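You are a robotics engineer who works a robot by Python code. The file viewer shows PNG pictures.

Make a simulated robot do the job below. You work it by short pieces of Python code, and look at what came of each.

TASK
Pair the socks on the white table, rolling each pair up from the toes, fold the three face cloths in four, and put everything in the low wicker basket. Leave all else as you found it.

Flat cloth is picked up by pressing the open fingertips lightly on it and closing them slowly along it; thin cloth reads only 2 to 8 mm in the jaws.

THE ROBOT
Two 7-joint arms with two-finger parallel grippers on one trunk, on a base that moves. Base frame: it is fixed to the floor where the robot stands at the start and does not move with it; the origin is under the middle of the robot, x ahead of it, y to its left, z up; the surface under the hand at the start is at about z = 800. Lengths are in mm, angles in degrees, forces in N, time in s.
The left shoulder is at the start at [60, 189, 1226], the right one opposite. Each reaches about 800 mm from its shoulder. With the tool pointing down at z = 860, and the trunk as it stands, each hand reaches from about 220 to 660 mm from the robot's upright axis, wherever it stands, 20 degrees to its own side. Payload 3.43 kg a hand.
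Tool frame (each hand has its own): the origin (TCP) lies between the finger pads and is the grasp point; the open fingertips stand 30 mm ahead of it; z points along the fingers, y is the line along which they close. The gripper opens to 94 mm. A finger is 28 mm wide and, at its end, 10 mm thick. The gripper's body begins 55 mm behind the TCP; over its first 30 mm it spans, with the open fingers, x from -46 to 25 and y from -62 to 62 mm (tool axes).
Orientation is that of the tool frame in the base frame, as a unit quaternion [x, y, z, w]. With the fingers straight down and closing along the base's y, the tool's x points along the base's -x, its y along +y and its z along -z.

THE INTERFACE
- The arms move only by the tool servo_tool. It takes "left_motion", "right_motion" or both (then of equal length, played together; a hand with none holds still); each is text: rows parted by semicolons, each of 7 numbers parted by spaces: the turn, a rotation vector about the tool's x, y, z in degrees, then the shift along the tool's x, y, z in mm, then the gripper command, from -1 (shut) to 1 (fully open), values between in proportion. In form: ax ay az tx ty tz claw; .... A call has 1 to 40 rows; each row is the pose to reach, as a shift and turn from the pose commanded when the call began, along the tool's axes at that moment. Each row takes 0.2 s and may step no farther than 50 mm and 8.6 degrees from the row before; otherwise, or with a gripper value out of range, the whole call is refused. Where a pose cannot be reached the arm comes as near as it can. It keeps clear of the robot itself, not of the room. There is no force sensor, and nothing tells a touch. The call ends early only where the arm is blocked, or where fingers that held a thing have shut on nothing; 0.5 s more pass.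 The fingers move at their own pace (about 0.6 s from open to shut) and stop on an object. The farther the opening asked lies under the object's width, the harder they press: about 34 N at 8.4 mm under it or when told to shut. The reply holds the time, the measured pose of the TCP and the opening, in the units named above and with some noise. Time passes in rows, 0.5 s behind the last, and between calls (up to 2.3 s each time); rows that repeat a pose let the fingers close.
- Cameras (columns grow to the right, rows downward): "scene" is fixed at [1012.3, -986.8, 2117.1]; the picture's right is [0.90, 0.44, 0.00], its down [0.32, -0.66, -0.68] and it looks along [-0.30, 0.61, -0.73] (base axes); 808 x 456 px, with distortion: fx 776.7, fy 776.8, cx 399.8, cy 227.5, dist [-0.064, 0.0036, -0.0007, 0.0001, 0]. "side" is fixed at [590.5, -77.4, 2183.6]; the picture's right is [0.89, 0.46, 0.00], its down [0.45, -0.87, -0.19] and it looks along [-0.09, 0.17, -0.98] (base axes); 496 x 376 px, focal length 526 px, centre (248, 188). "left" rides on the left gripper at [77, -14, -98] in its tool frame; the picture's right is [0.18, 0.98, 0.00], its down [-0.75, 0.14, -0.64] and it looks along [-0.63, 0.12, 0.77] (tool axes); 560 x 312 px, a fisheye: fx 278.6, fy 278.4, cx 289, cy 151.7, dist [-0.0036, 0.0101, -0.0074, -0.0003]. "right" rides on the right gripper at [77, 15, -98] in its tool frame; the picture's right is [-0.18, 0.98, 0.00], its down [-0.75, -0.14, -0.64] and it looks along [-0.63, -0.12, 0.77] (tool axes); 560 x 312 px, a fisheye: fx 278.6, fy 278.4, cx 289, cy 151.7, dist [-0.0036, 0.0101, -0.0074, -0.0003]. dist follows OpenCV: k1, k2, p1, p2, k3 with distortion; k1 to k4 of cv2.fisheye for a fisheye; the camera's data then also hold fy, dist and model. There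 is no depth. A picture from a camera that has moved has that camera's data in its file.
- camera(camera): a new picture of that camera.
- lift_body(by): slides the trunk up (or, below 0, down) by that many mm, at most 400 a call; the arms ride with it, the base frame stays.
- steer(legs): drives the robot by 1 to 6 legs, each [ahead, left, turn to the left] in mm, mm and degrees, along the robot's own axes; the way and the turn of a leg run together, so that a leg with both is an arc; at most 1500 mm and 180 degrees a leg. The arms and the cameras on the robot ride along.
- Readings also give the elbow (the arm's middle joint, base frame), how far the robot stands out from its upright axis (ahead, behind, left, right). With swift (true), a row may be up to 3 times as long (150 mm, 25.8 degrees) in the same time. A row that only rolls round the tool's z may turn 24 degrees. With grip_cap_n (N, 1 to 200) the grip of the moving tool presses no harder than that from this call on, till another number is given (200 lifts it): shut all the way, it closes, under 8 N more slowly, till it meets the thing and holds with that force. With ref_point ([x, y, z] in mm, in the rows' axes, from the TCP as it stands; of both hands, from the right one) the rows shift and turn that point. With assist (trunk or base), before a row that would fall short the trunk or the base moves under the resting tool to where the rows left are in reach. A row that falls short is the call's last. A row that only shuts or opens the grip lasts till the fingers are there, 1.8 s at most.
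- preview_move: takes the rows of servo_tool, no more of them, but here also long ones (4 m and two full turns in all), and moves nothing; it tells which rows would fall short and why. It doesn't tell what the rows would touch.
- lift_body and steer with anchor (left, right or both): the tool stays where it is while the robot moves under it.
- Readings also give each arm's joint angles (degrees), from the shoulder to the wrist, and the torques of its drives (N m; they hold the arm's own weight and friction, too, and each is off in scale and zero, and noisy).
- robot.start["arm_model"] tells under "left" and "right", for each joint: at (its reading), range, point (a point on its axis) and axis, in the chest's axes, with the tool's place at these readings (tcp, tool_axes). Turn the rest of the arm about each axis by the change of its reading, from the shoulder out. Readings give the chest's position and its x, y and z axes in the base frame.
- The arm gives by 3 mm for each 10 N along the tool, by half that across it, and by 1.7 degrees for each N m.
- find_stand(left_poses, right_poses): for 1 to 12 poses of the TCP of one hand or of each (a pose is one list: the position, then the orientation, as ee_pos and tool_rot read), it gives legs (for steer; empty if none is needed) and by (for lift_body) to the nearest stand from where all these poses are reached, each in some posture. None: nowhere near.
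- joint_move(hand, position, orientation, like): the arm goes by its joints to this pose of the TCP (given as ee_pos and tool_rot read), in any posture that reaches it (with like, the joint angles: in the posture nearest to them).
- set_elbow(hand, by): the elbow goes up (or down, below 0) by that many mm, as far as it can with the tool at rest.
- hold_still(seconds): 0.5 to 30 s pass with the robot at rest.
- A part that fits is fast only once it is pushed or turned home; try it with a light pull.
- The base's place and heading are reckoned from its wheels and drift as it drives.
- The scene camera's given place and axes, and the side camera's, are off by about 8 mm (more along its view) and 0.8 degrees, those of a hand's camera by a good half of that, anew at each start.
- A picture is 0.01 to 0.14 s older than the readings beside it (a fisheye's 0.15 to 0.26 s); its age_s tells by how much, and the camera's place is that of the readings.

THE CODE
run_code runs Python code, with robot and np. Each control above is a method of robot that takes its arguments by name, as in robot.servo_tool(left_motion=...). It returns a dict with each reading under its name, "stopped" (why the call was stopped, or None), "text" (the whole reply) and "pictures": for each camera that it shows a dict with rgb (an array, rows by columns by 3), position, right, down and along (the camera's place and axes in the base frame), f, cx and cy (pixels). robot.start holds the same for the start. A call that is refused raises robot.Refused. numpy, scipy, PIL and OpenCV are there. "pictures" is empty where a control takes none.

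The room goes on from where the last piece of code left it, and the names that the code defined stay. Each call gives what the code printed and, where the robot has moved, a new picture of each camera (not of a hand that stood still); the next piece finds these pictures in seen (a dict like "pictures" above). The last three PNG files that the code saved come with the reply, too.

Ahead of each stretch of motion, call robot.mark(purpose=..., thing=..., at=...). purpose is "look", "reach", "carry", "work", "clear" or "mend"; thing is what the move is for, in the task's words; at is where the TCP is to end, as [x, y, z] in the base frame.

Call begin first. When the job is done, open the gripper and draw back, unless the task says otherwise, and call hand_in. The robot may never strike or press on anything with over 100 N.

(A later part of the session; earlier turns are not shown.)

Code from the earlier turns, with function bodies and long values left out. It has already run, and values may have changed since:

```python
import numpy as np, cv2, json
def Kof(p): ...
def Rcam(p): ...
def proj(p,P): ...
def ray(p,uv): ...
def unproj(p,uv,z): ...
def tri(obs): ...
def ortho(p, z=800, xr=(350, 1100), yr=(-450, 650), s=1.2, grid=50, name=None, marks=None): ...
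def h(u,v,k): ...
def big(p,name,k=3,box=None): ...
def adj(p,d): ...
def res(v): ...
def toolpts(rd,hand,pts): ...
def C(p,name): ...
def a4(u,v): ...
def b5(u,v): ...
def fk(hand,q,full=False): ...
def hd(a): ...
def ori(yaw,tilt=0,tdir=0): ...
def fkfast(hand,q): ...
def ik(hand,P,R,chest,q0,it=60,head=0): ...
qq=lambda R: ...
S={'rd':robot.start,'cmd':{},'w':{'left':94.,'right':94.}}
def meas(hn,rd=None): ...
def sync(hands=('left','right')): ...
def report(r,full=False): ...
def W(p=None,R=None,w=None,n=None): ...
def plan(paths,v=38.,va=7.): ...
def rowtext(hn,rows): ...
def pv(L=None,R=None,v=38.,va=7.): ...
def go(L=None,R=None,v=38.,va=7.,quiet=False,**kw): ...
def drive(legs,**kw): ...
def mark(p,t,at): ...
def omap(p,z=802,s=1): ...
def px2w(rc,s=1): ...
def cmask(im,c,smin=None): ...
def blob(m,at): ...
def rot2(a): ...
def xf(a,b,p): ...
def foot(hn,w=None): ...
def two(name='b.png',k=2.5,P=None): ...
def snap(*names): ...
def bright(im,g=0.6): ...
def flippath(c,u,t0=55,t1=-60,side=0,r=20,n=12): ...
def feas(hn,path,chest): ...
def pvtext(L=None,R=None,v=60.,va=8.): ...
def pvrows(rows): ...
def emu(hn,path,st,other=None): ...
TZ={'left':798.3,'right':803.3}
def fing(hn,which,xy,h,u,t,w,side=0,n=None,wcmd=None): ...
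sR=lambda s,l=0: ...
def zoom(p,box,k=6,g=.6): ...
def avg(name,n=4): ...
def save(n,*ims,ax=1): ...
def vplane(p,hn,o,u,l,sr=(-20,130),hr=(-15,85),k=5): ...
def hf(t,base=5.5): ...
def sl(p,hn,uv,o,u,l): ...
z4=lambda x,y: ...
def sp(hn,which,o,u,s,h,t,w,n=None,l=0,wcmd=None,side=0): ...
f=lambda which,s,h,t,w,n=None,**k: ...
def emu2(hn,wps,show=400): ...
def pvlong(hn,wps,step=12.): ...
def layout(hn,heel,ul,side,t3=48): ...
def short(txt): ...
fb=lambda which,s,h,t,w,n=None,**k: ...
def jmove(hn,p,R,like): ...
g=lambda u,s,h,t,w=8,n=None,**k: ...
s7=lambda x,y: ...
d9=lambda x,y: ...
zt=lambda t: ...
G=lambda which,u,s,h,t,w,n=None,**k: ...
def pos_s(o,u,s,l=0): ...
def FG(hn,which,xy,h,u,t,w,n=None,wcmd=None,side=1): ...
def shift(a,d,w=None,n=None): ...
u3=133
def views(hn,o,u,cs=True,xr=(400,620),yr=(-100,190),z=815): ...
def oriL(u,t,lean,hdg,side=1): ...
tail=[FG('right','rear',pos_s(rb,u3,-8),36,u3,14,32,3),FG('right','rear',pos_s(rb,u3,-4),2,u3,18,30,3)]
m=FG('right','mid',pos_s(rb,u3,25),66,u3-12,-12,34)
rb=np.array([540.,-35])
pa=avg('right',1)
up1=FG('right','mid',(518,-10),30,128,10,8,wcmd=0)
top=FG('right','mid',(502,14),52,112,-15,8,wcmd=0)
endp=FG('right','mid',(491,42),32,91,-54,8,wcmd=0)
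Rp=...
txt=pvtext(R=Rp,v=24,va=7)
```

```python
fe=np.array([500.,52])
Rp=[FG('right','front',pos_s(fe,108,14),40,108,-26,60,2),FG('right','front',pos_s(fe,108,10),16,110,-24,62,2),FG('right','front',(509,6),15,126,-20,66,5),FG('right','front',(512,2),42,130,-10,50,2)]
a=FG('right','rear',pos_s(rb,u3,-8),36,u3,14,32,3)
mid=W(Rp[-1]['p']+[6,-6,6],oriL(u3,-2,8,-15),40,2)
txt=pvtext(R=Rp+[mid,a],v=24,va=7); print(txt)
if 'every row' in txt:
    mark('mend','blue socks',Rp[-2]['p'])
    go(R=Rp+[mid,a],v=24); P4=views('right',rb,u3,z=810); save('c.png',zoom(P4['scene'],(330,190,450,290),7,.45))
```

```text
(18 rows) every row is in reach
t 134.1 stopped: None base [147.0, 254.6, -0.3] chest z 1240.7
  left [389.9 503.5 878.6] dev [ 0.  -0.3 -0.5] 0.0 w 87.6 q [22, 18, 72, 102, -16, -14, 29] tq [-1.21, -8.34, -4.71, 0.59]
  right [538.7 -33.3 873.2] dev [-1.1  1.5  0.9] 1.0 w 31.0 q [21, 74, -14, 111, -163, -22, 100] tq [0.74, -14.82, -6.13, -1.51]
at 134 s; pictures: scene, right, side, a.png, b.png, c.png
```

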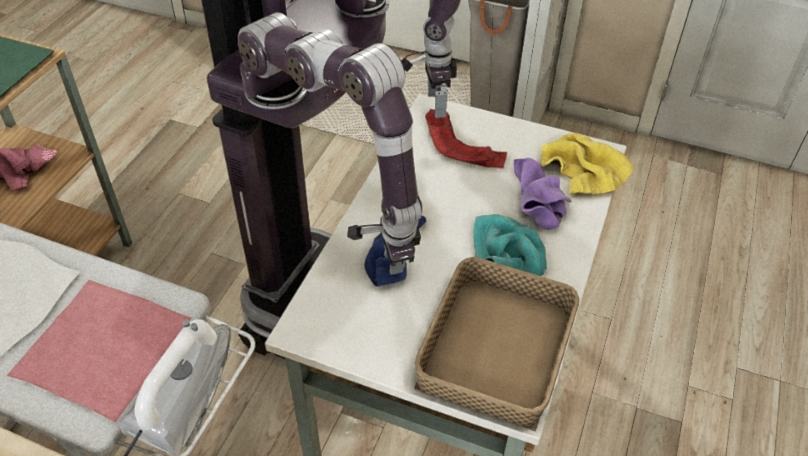

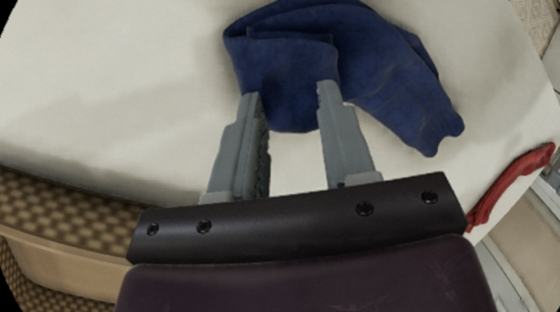

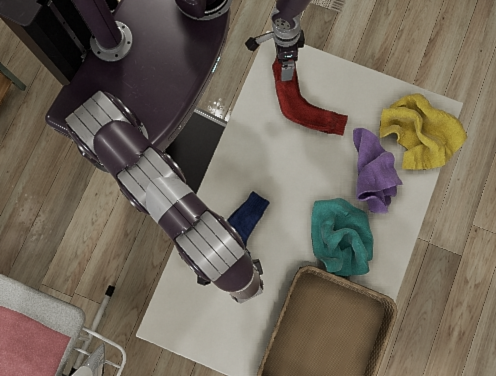

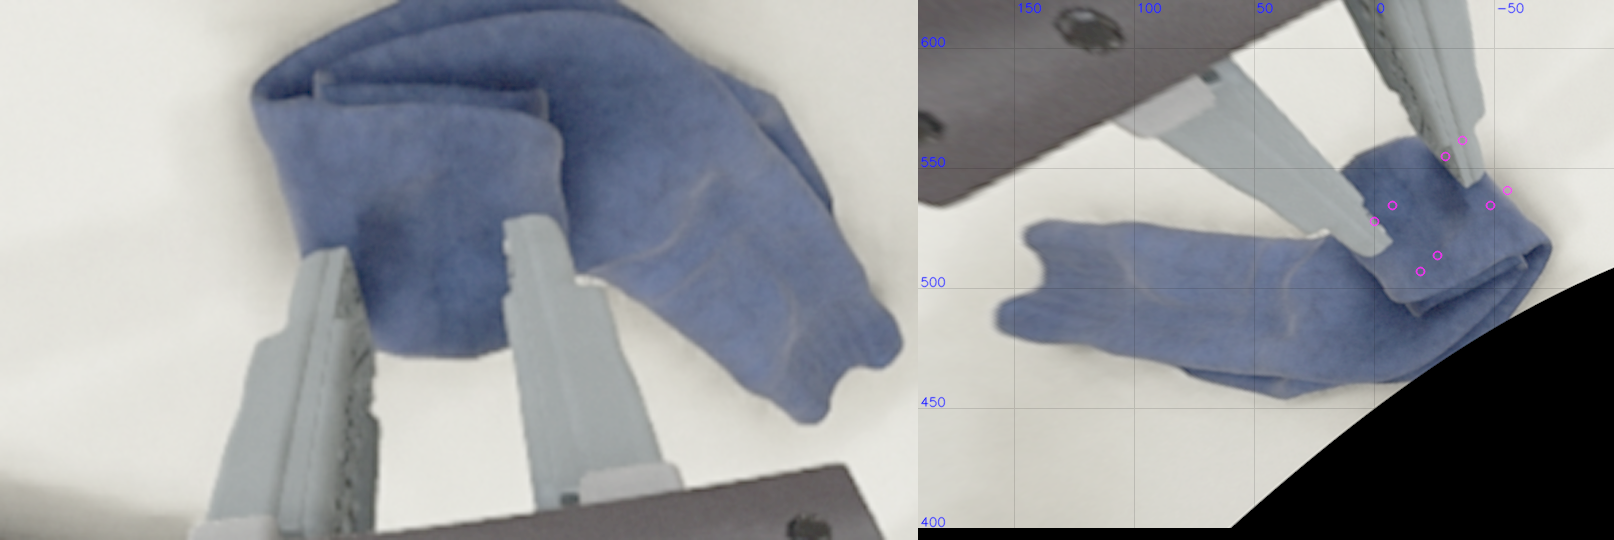

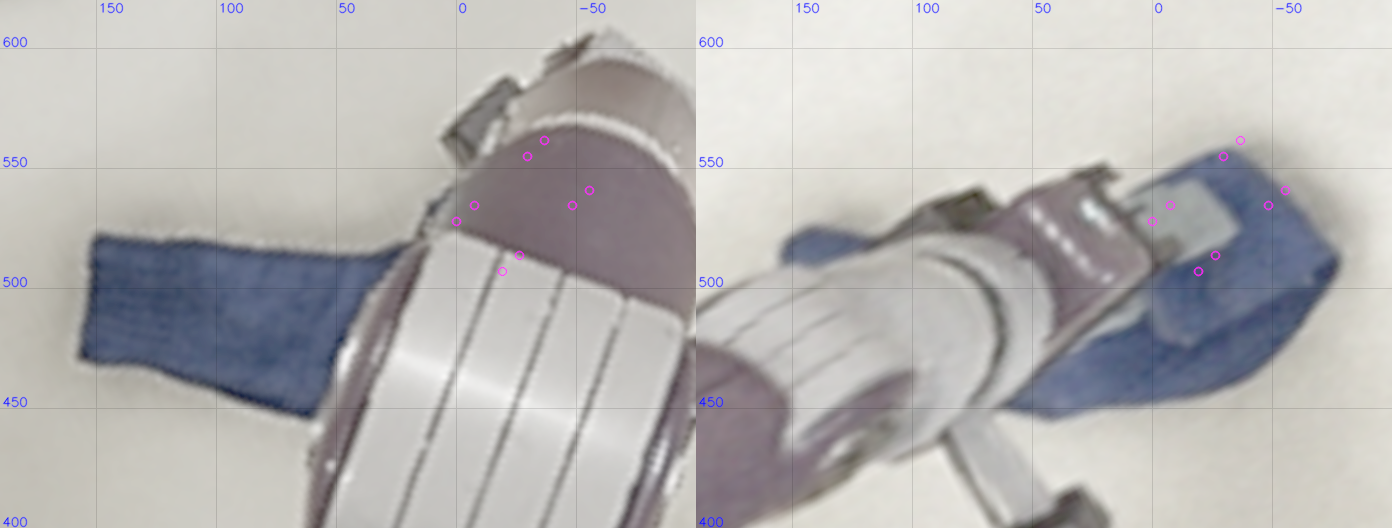

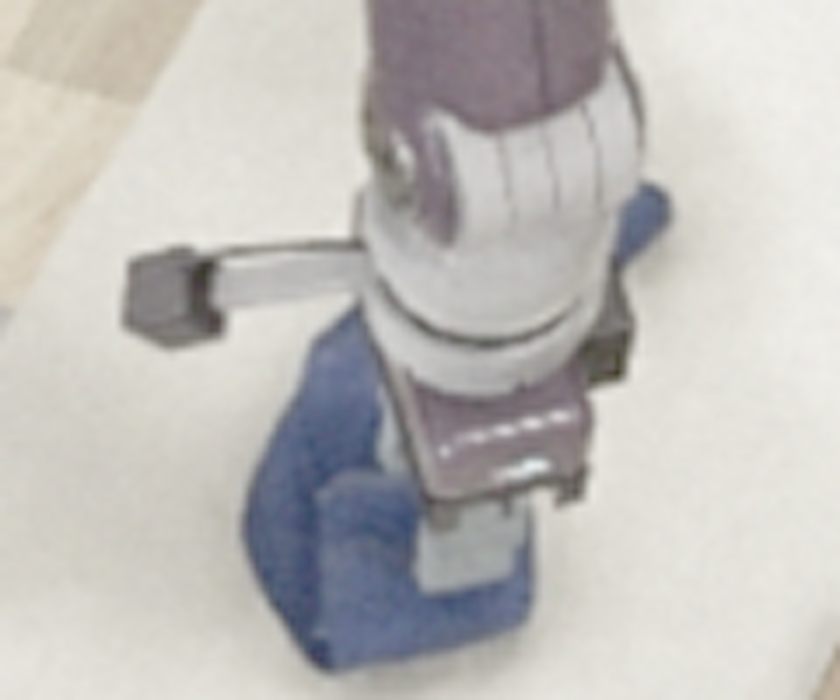

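```python
rb=np.array([539.,-47]); u3=131
Rp=[FG('right','front',pos_s(rb,u3,28),36,u3,12,35,2),FG('right','front',pos_s(rb,u3,28),11,u3,14,35,3),FG('right','front',pos_s(rb,u3,28),7,u3,16,18,3),FG('right','front',pos_s(rb,u3,28),5,u3,16,8,2,wcmd=0),W(n=1)]
def arc(hn,o,u,sp_,hp,rho,al,t,n=None,w=8,du=0,side=1): 
    return FG(hn,'mid',pos_s(o,u,sp_)-hd(u+du)[:2]*rho*np.cos(np.radians(al)),hp+rho*np.sin(np.radians(al)),u+du,t,w,n,wcmd=0,side=side)
Rq=[arc('right',rb,u3,55,9,29,35,16,2),arc('right',rb,u3,54,9,26,70,12,2),arc('right',rb,u3,53,9,25,105,-15,3)]
Rr=[arc('right',rb,u3,53,9,27,135,-42,du=-18),FG('right','mid',(499,30),25,92,-54,8,wcmd=0)]
txt=pvtext(R=Rp+Rq+Rr,v=24,va=7); print(txt)
if 'every row' in txt:
    mark('work','blue socks',Rr[-1]['p'])
    go(R=Rp+Rq,v=24); P4=snap()
    save('a.png',zoom(P4['right'],(170,0,450,200),3.4,.4),zoom(P4['scene'],(340,210,440,300),7,.45))
```

```text
(28 rows) every row is in reach
t 138.8 stopped: None base [147.0, 254.6, -0.3] chest z 1237.4
  left [390.1 503.7 878.8] dev [ 0.2 -0.1 -0.3] 0.1 w 87.6 q [22, 18, 71, 103, -16, -14, 29] tq [-1.65, -8.4, -4.36, 0.16]
  right [495.    5.9 866. ] dev [0.1 2.2 0.6] 1.0 w 8.1 q [5, 9, 94, 68, -105, 11, 58] tq [0.97, -7.71, -6.64, -2.41]
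at 139 s; pictures: scene, right, side, a.png
```

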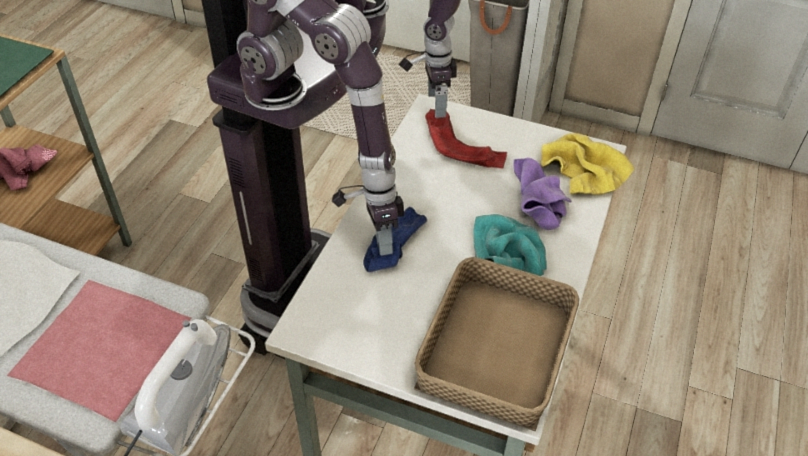

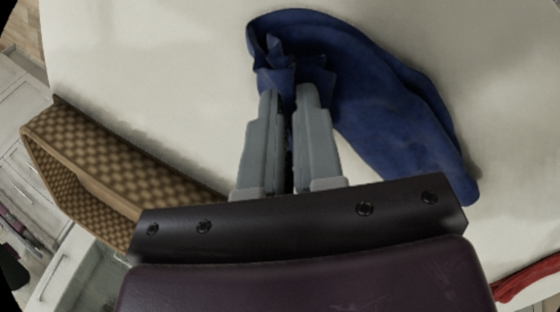

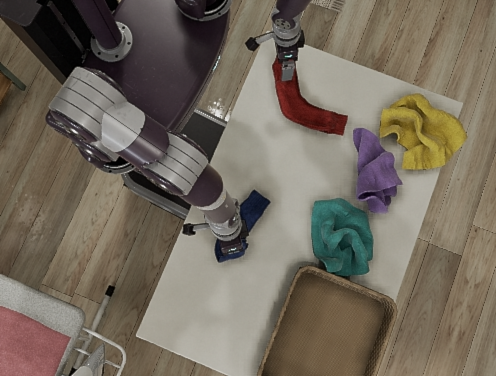

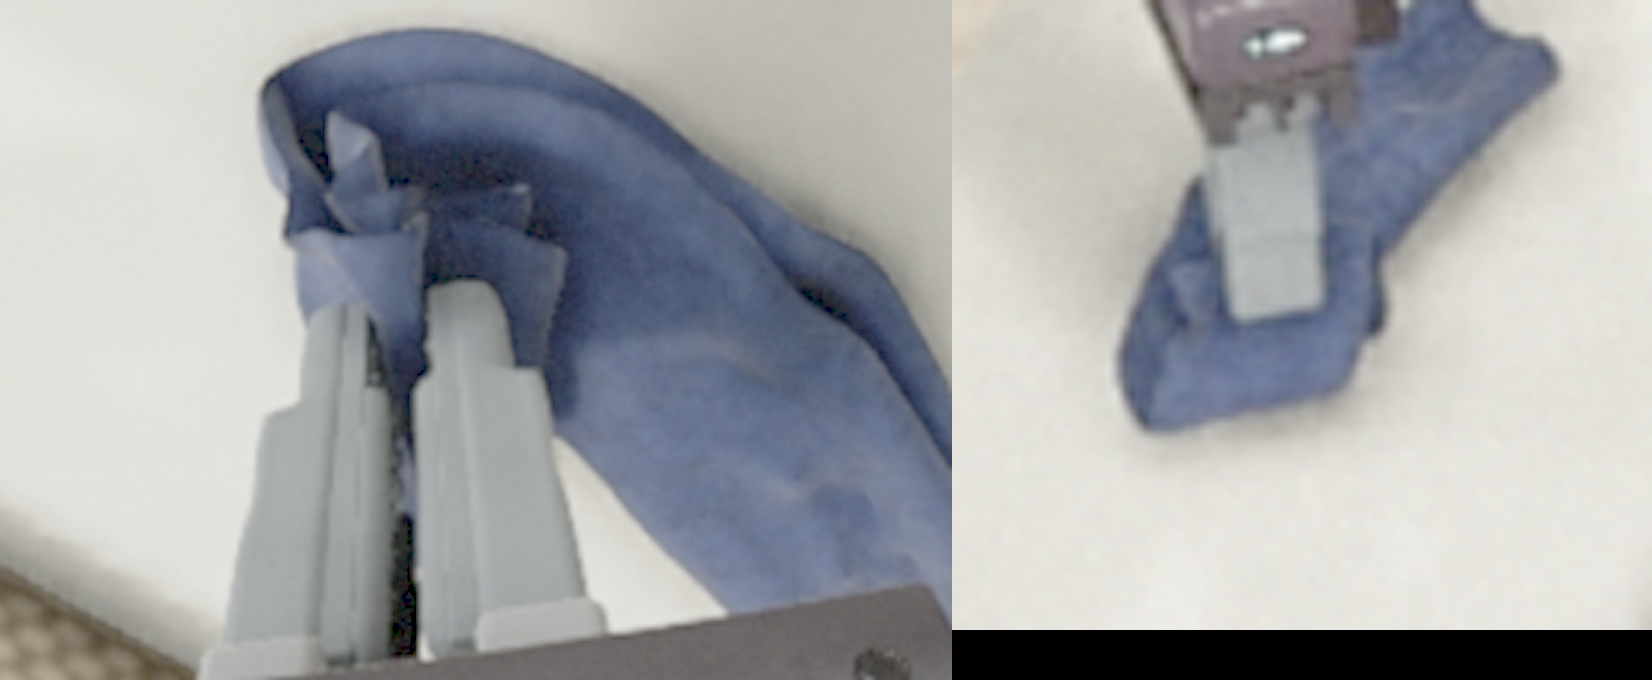

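```python
sync(['right'])
M=lambda s,h,t,u=u3,n=None: FG('right','mid',pos_s(rb,u3,s),h,u,t,8,n,wcmd=0)
Rq=[M(48,44,-58),M(45,29,-60,n=2),M(58,28,-60,127,n=2),FG('right','mid',pos_s(rb,u3,62)+hd(110)[:2]*12,22,116,-59,8,2,wcmd=0)]
Rr=[FG('right','mid',(497,27),22,94,-57,8,3,wcmd=0)]
txt=pvtext(R=Rq+Rr,v=24,va=7); print(txt)
if 'every row' in txt:
    mark('work','blue socks',Rr[-1]['p'])
    go(R=Rq,v=24); P4=snap()
    save('a.png',zoom(P4['right'],(170,0,450,200),3.4,.35),zoom(P4['scene'],(340,210,440,300),7,.4))
```

```text
(17 rows) right hand would fall short: row 7, 8, 9, 10, 11, 12, 13, 14, 15 (row 7: joint 3, 6 at its end (1 is at the shoulder); short by 1.0 mm and 6.0 degrees; another posture of the arm reaches the last pose; with assist the robot looks for a place from which the rows are in reach)
at 139 s; pictures: scene, side
```

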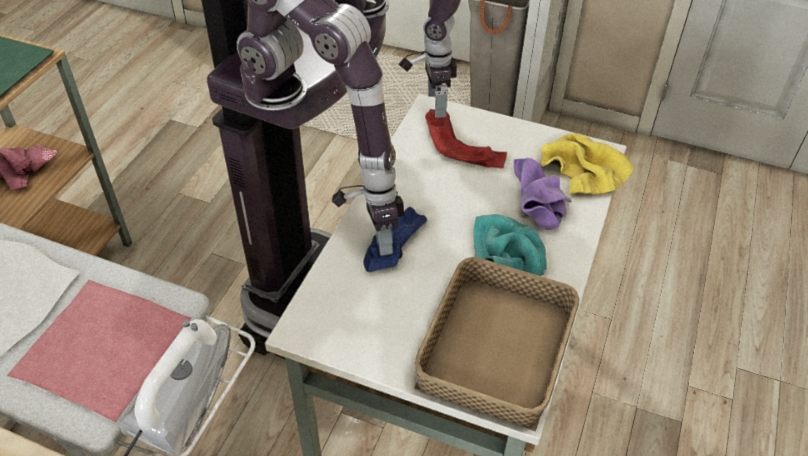

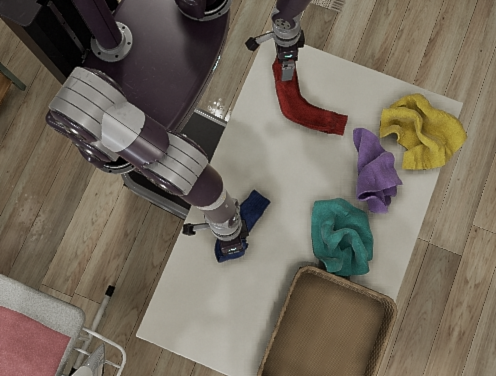

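```python
def armhd(hn,p):
    ch=np.array(S['rd']['chest position']); sh=ch[:2]+rot2(S['rd']['robot x, y, heading'][2])@np.array([58.3,187.8 if hn=='left' else -189.9]); d=np.array(p[:2])-sh; return np.degrees(np.arctan2(d[1],d[0]))
tip=np.r_[pos_s(rb,u3,55),TZ['right']+38]; ah=armhd('right',tip); print(ah)
def at_tip(tip,R,w=0,n=None): return W(tip-R.apply([0,0,30]),R,w,n)
for t1,t2 in((0,22),(5,22),(8,25),(-5,22),(0,30)):
    pre=[at_tip(tip,ori(u3+270,t1,ah),n=2),at_tip(tip,ori(u3+270,t2,ah))]
    print(t1,t2,pvtext(R=pre+Rq+Rr,v=24,va=7)[:170])
```

```text
-13.842261097691441
0 22 (23 rows) right hand would fall short: row 6 (row 6: joint 3 at its end (1 is at the shoulder); short by 4.0 mm and 5.0 degrees; another posture of the arm reaches the la
5 22 (21 rows) right hand would fall short: row 4 (row 4: joint 3 at its end (1 is at the shoulder); short by 4.0 mm and 5.0 degrees; another posture of the arm reaches the la
8 25 (21 rows) every row is in reach
-5 22 (23 rows) every row is in reach
0 30 (24 rows) right hand would fall short: row 6 (row 6: joint 3 at its end (1 is at the shoulder); short by 5.0 mm and 6.0 degrees; another posture of the arm reaches the la
at 139 s; pictures: scene, side
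```

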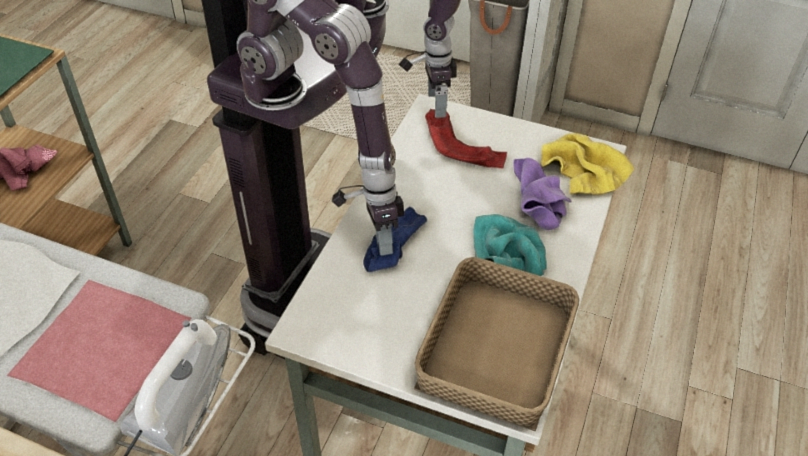

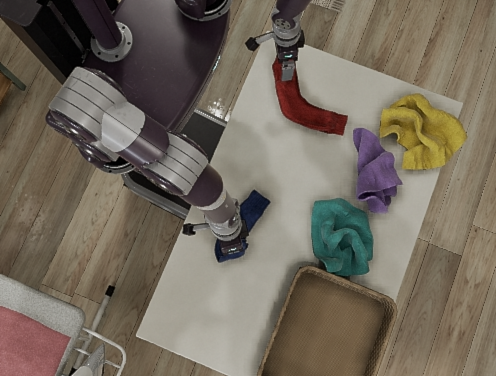

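```python
pre=[at_tip(tip,ori(u3+270,8,ah),n=2),at_tip(tip,ori(u3+270,25,ah))]
mark('work','blue socks',Rr[-1]['p'])
go(R=pre+Rq,v=24); P4=snap()
save('a.png',zoom(P4['right'],(170,0,450,200),3.4,.35),zoom(P4['scene'],(340,210,440,300),7,.4))
```

```text
t 144.1 stopped: None base [147.0, 254.6, -0.3] chest z 1205.4
  left [390.1 504.  878.9] dev [ 0.2  0.2 -0.2] 0.0 w 87.6 q [22, 16, 63, 113, -17, -13, 30] tq [-1.61, -8.05, -4.9, 0.3]
  right [483.1  32.4 843.4] dev [ 0.2 -1.8  2.6] 2.4 w 7.8 q [-31, 38, 78, 70, -90, 56, 98] tq [0.7, -9.4, -3.54, -0.24]
at 144 s; pictures: scene, right, side, a.png
```

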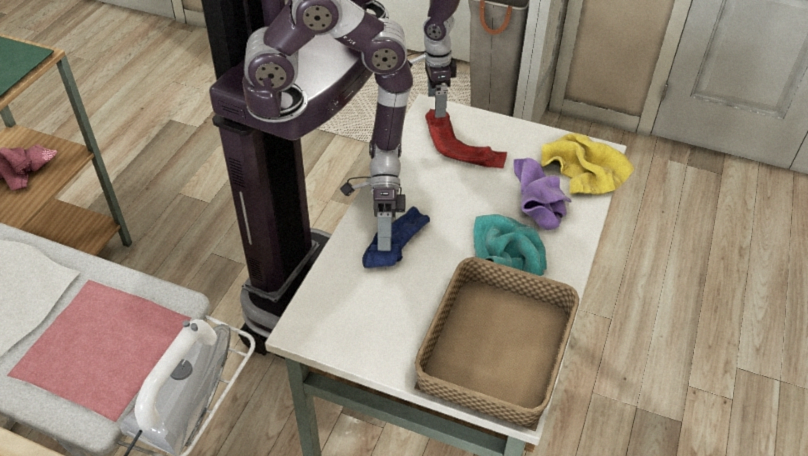

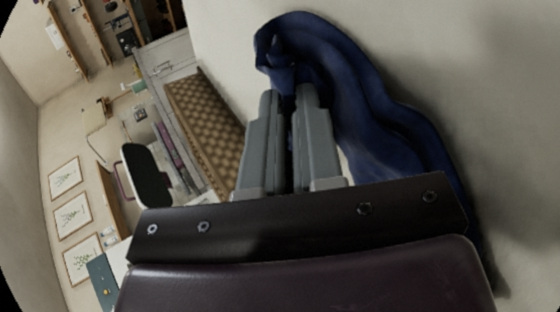

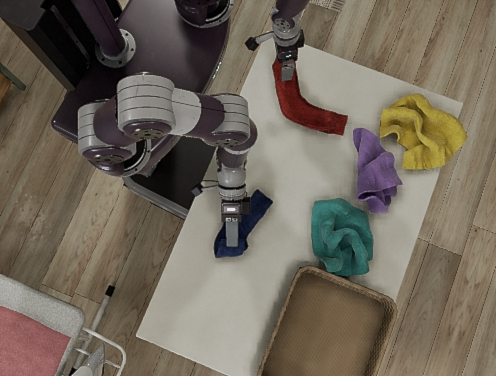

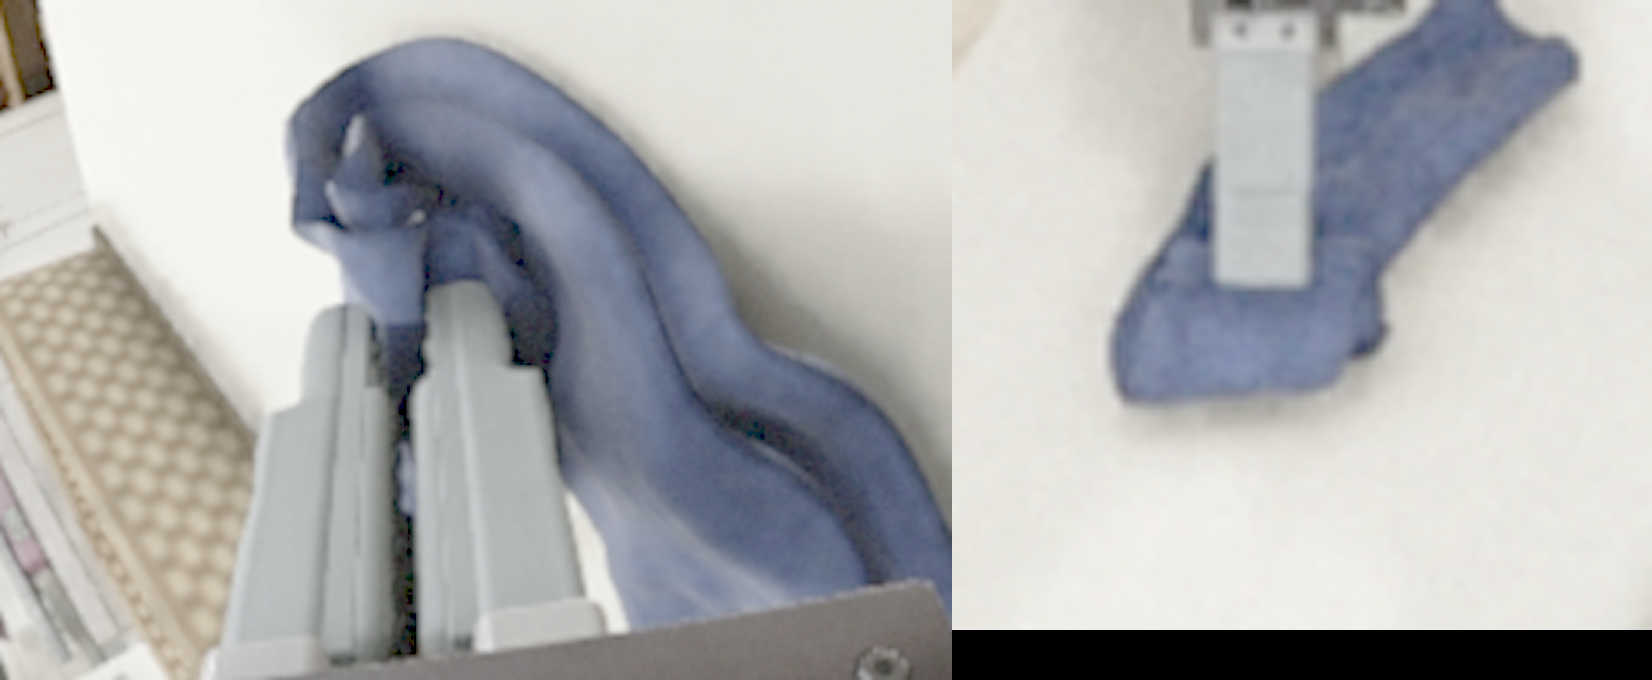

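```python
sync(['right'])
Rp=[M(52,36,-30),M(34,26,0),M(24,16,0,n=2)]
txt=pvtext(R=Rp,v=24,va=7); print(txt)
if 'every row' in txt:
    mark('mend','blue socks',Rp[-1]['p'])
    go(R=Rp,v=24)
    if abs(S['rd']['right_joint angles'][4])<25:
        drive([[72,-25,0]],anchor='right')
    P4=views('right',rb,u3,z=810)
```

```text
(12 rows) every row is in reach
t 147.1 stopped: None base [147.0, 254.6, -0.3] chest z 1208.1
  left [390.1 503.6 878.6] dev [ 0.2 -0.2 -0.5] 0.0 w 87.6 q [22, 16, 63, 112, -16, -14, 29] tq [-1.4, -8.54, -4.91, 0.37]
  right [521.9 -27.4 849.1] dev [-1.4  1.5 -0.2] 2.6 w 7.5 q [16, 48, 26, 105, -111, 2, 54] tq [0.32, -12.19, -5.98, -0.66]
at 147 s; pictures: scene, right, side, a.png, b.png
```

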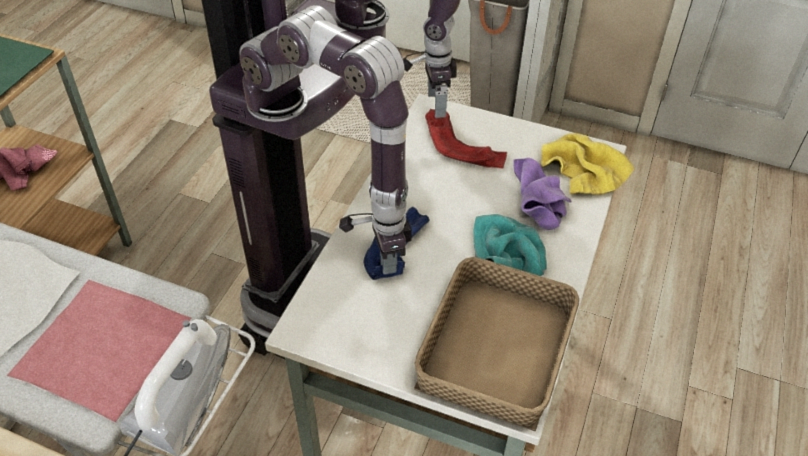

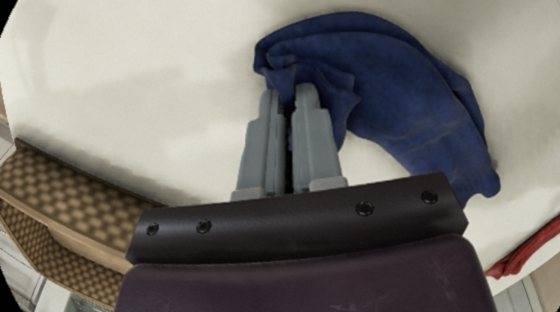

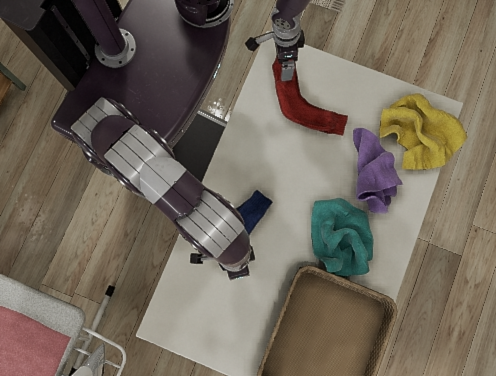

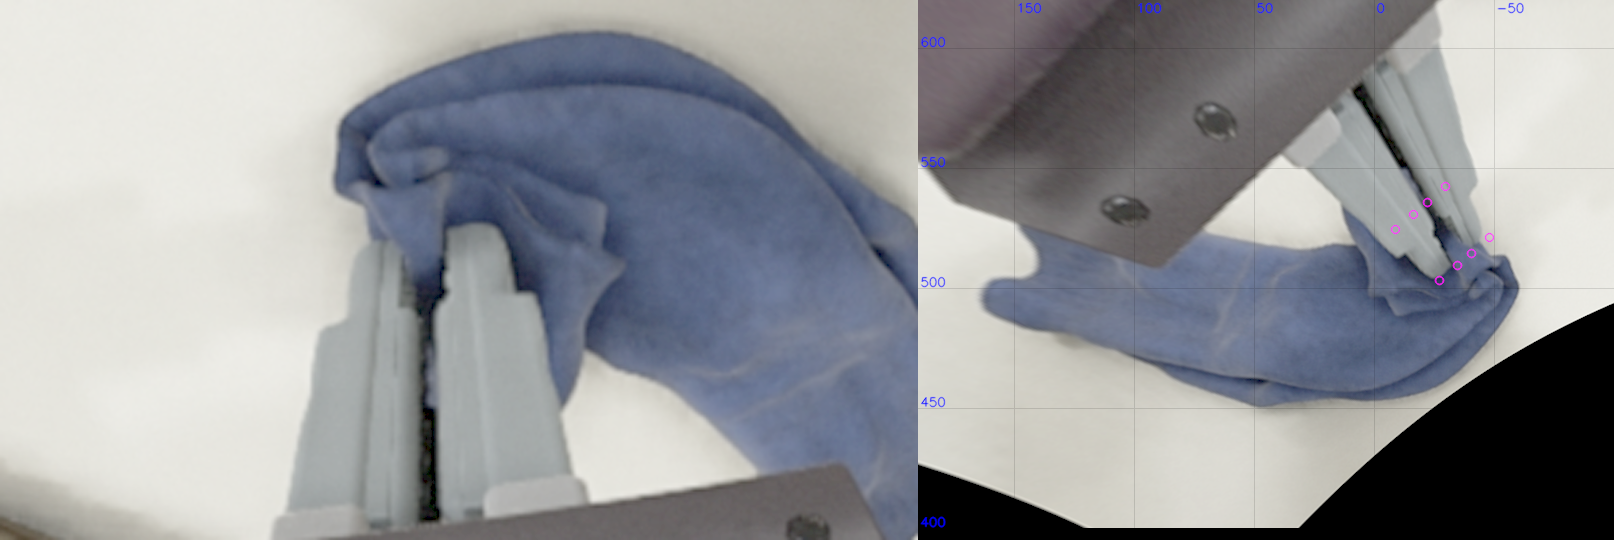

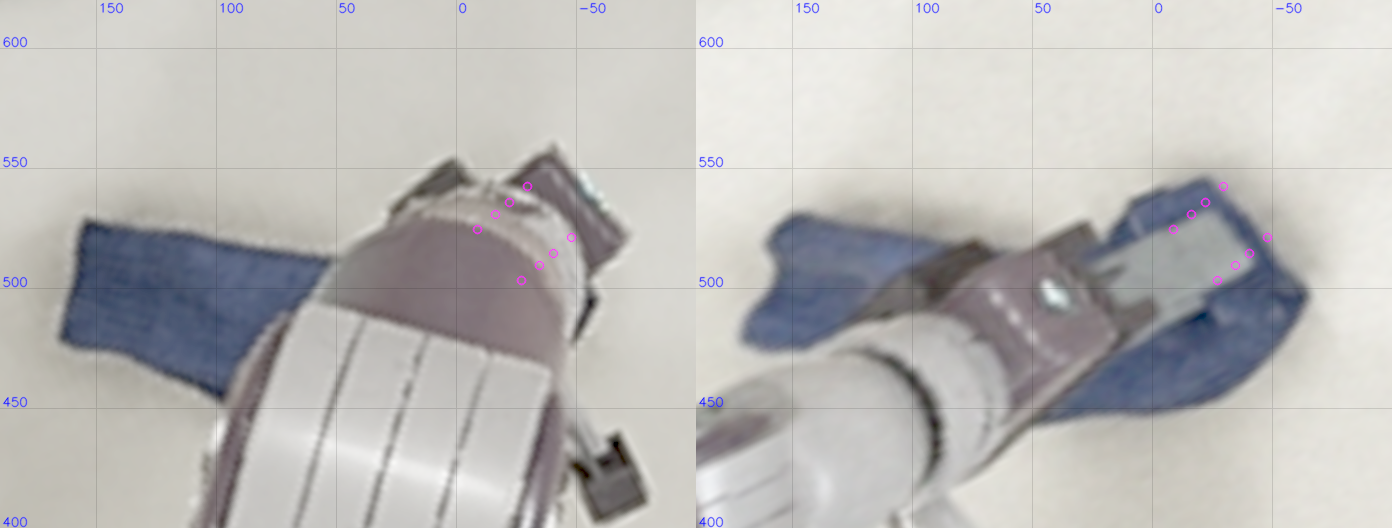

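```python
import inspect
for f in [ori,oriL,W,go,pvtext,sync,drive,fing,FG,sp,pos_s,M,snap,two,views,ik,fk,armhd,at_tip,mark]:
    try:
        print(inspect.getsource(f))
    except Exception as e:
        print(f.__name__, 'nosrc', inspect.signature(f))
print(S.keys())
P=snap('scene','side','right','left')
print(type(P))
```

```text
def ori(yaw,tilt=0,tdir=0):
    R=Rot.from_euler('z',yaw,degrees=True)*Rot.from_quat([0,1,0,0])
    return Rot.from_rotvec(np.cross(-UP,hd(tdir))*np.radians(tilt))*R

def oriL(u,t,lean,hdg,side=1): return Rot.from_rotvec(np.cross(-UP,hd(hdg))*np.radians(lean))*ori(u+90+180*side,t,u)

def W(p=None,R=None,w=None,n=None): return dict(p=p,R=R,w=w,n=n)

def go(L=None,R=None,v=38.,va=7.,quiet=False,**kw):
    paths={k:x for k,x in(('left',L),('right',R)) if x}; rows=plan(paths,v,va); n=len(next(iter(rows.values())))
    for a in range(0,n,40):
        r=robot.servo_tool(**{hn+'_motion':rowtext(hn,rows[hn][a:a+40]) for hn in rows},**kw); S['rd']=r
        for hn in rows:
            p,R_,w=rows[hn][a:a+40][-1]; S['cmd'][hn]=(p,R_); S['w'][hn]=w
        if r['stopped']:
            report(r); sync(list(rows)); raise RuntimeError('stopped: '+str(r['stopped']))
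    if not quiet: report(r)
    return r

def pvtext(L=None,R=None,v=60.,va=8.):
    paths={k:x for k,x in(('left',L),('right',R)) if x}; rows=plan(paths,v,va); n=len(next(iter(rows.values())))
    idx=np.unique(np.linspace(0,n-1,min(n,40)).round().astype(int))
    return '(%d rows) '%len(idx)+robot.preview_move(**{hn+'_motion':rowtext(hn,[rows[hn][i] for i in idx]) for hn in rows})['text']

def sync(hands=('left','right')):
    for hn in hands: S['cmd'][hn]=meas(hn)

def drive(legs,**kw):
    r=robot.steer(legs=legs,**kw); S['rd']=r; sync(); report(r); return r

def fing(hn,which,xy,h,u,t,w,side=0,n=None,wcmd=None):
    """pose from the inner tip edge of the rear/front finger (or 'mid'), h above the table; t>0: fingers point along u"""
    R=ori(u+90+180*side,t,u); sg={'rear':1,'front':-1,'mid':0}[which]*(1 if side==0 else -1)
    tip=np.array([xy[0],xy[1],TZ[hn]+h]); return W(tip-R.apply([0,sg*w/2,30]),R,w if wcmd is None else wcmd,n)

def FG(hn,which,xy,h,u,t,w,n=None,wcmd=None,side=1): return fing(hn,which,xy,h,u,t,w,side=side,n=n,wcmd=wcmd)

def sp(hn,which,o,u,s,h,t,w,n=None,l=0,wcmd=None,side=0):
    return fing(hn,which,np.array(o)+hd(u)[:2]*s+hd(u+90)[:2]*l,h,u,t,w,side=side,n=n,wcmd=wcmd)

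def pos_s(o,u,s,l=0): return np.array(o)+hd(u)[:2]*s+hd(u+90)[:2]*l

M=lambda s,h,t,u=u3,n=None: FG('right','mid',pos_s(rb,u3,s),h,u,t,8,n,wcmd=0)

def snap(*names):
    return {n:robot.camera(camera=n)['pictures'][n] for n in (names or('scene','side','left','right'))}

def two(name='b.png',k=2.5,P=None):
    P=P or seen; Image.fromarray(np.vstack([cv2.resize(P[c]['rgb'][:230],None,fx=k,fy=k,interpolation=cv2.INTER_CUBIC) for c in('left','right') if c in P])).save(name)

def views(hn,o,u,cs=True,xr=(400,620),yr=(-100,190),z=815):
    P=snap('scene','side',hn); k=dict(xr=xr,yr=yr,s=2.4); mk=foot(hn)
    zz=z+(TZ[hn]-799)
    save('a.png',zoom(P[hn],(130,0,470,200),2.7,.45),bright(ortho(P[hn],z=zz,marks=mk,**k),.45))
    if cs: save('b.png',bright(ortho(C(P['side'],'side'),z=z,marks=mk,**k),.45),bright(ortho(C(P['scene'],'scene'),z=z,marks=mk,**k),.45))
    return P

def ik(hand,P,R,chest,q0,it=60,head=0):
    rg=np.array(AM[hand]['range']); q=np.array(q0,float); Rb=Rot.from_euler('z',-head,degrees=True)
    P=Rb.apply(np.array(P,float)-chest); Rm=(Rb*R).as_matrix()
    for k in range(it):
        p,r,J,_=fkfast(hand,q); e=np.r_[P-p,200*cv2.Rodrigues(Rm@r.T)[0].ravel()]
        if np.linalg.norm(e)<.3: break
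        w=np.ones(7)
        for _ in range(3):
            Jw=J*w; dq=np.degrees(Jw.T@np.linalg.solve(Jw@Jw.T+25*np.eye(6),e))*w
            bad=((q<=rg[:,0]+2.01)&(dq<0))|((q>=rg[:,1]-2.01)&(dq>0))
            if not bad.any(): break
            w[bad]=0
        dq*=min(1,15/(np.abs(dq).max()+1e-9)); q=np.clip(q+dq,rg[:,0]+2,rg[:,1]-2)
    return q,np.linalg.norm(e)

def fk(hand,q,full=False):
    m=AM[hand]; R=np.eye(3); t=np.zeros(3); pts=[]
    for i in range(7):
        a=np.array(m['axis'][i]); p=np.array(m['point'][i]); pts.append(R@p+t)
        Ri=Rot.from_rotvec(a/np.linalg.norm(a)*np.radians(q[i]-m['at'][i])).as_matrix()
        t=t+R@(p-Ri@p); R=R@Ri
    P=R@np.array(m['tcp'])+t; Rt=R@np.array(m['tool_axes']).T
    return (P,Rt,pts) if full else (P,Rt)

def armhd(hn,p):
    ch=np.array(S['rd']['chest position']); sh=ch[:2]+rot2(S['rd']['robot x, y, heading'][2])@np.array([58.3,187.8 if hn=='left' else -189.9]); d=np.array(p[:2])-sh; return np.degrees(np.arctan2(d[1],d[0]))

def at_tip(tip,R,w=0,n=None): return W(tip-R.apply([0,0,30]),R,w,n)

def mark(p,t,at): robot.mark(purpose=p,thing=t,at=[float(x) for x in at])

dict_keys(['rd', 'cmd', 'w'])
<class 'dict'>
at 147 s; pictures: none, as the robot has not moved
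```

```python
P=snap('scene','side','right','left')
save('a.png',bright(ortho(C(P['side'],'side'),z=805,xr=(280,980),yr=(-330,660),s=1.2),.6))
save('b.png',cv2.resize(P['scene']['rgb'],None,fx=1.6,fy=1.6,interpolation=cv2.INTER_CUBIC))
save('c.png',zoom(P['right'],(130,0,470,200),2.7,.45))
print(S['rd']['text'])
```

```text
t: 147.1
left_ee_pos: [390.1, 503.6, 878.6]
left_tool_rot: [-0.301, 0.953, -0.032, 0.011]
left_width: 87.6
left_joint angles: [22.0, 16.1, 63.3, 112.4, -16.5, -13.6, 29.4]
left_joint torques: [-1.4, -8.54, -4.91, 0.37, -0.01, -0.15, -0.05]
left_elbow: [401.1, 522.8, 1356.0]
right_ee_pos: [521.9, -27.4, 849.1]
right_tool_rot: [-0.349, 0.937, -0.022, 0.004]
right_width: 7.5
right_joint angles: [15.7, 48.3, 25.7, 104.8, -110.8, 1.9, 53.9]
right_joint torques: [0.32, -12.19, -5.98, -0.66, -0.02, 0.24, -0.03]
right_elbow: [476.9, -7.9, 1325.0]
right joints allow a turn about the tool's z of: [220.0, -270.0]
trunk travel left (down, up): [-778.0, 212.0]
robot x, y, heading: [147.0, 254.6, -0.3]
stands out: [430.0, 260.0, 330.0, 340.0]
chest position: [149.8, 257.8, 1208.1]
chest axes: [[1.0, -0.004, -0.0015], [0.004, 1.0, 0.0001], [0.0015, -0.0001, 1.0]]
at 147 s; pictures: a.png, b.png, c.png
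```

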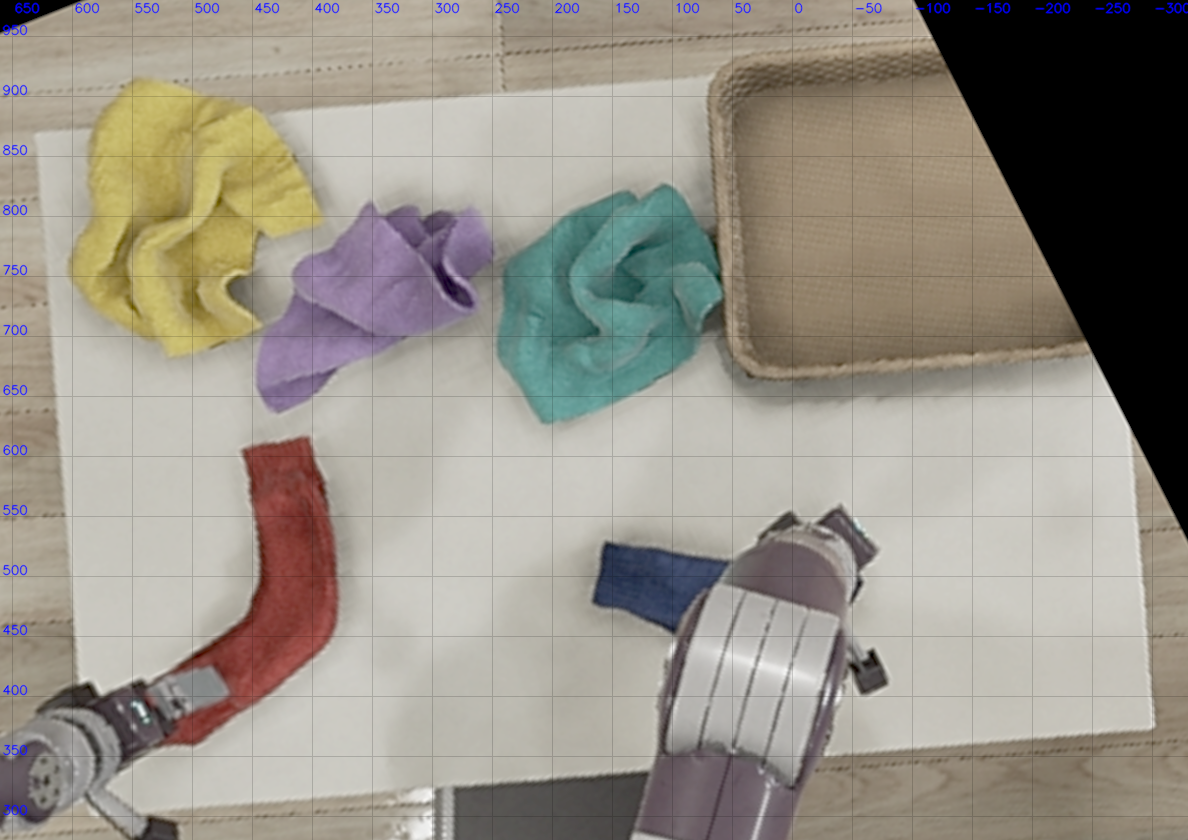

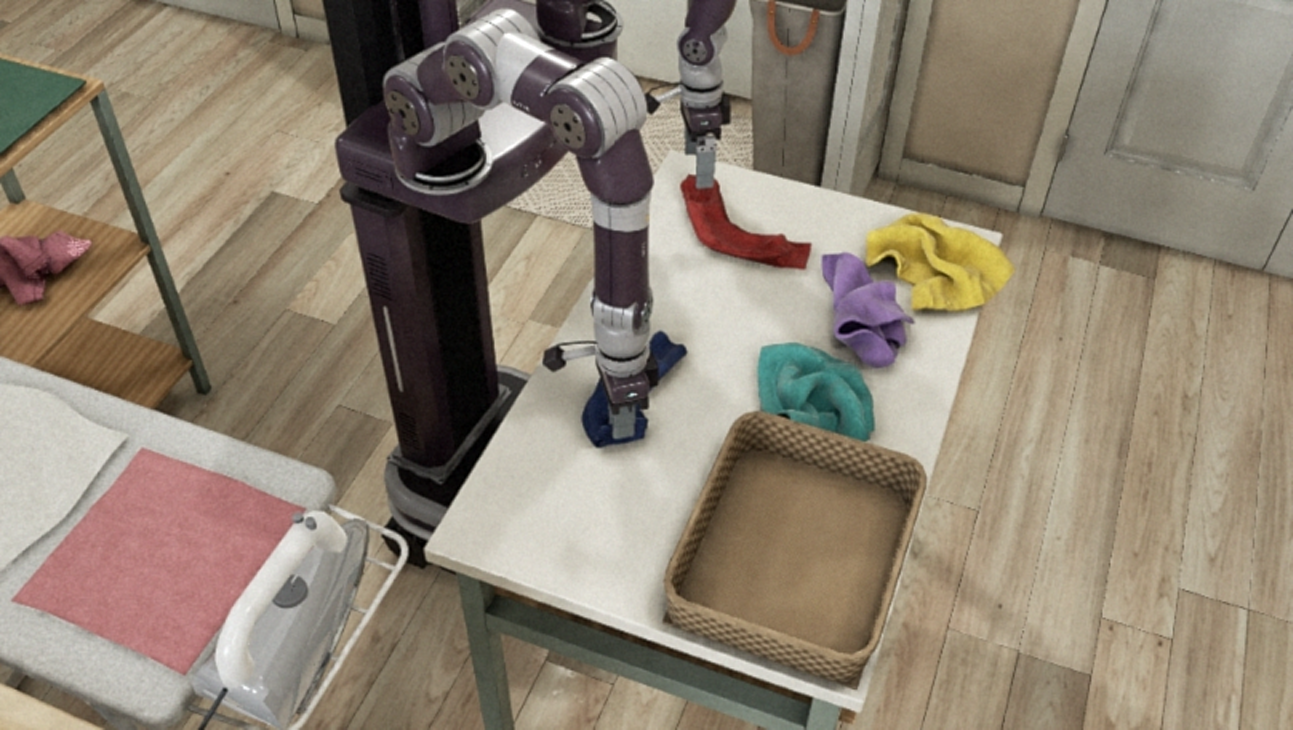

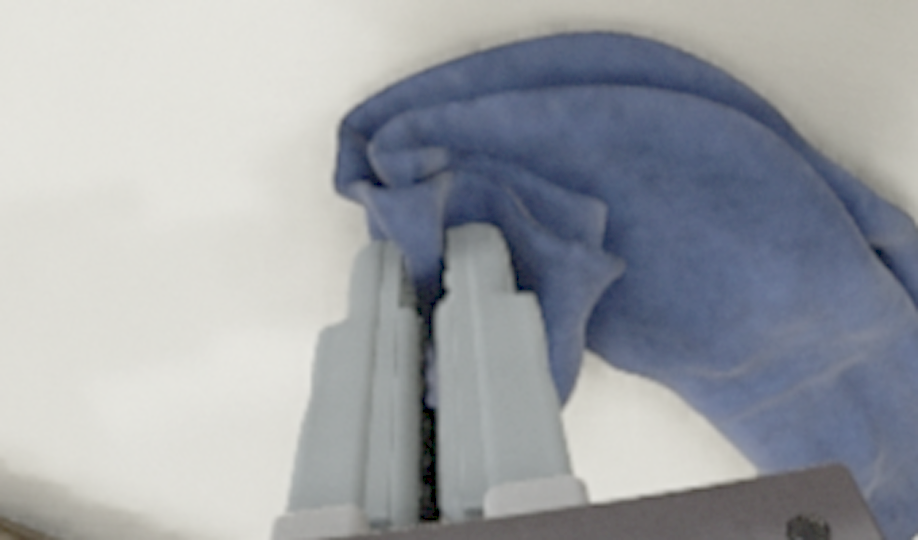

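```python
p,R=meas('right'); tip=p+R.apply([0,0,30]); print(tip, (tip[:2]-np.array(rb))@hd(u3)[:2], (tip[:2]-np.array(rb))@hd(u3+90)[:2], S['w'])
F0=pos_s(rb,u3,17)
path=[M(13,7,16,n=3),
      FG('right','front',F0,7,u3,16,48,n=3),
      FG('right','front',pos_s(rb,u3,12),45,u3-6,14,56,n=2),
      FG('right','mid',(505,120),55,85,0,62)]
print(pvtext(R=path))
P=snap('scene','side','right')
save('a.png',zoom(P['scene'],(340,190,460,300),7,.5),bright(ortho(C(P['side'],'side'),z=805,xr=(420,600),yr=(20,200),s=4.2),.5))
save('b.png',zoom(P['right'],(0,0,560,312),2,.5))
```

```text
[522.58537495 -28.55276875 819.1299919 ] 24.691265123478043 0.28580216209301385 {'left': np.float64(88.0), 'right': np.float64(0.0)}
(16 rows) every row is in reach
at 147 s; pictures: scene, side, a.png, b.png
```

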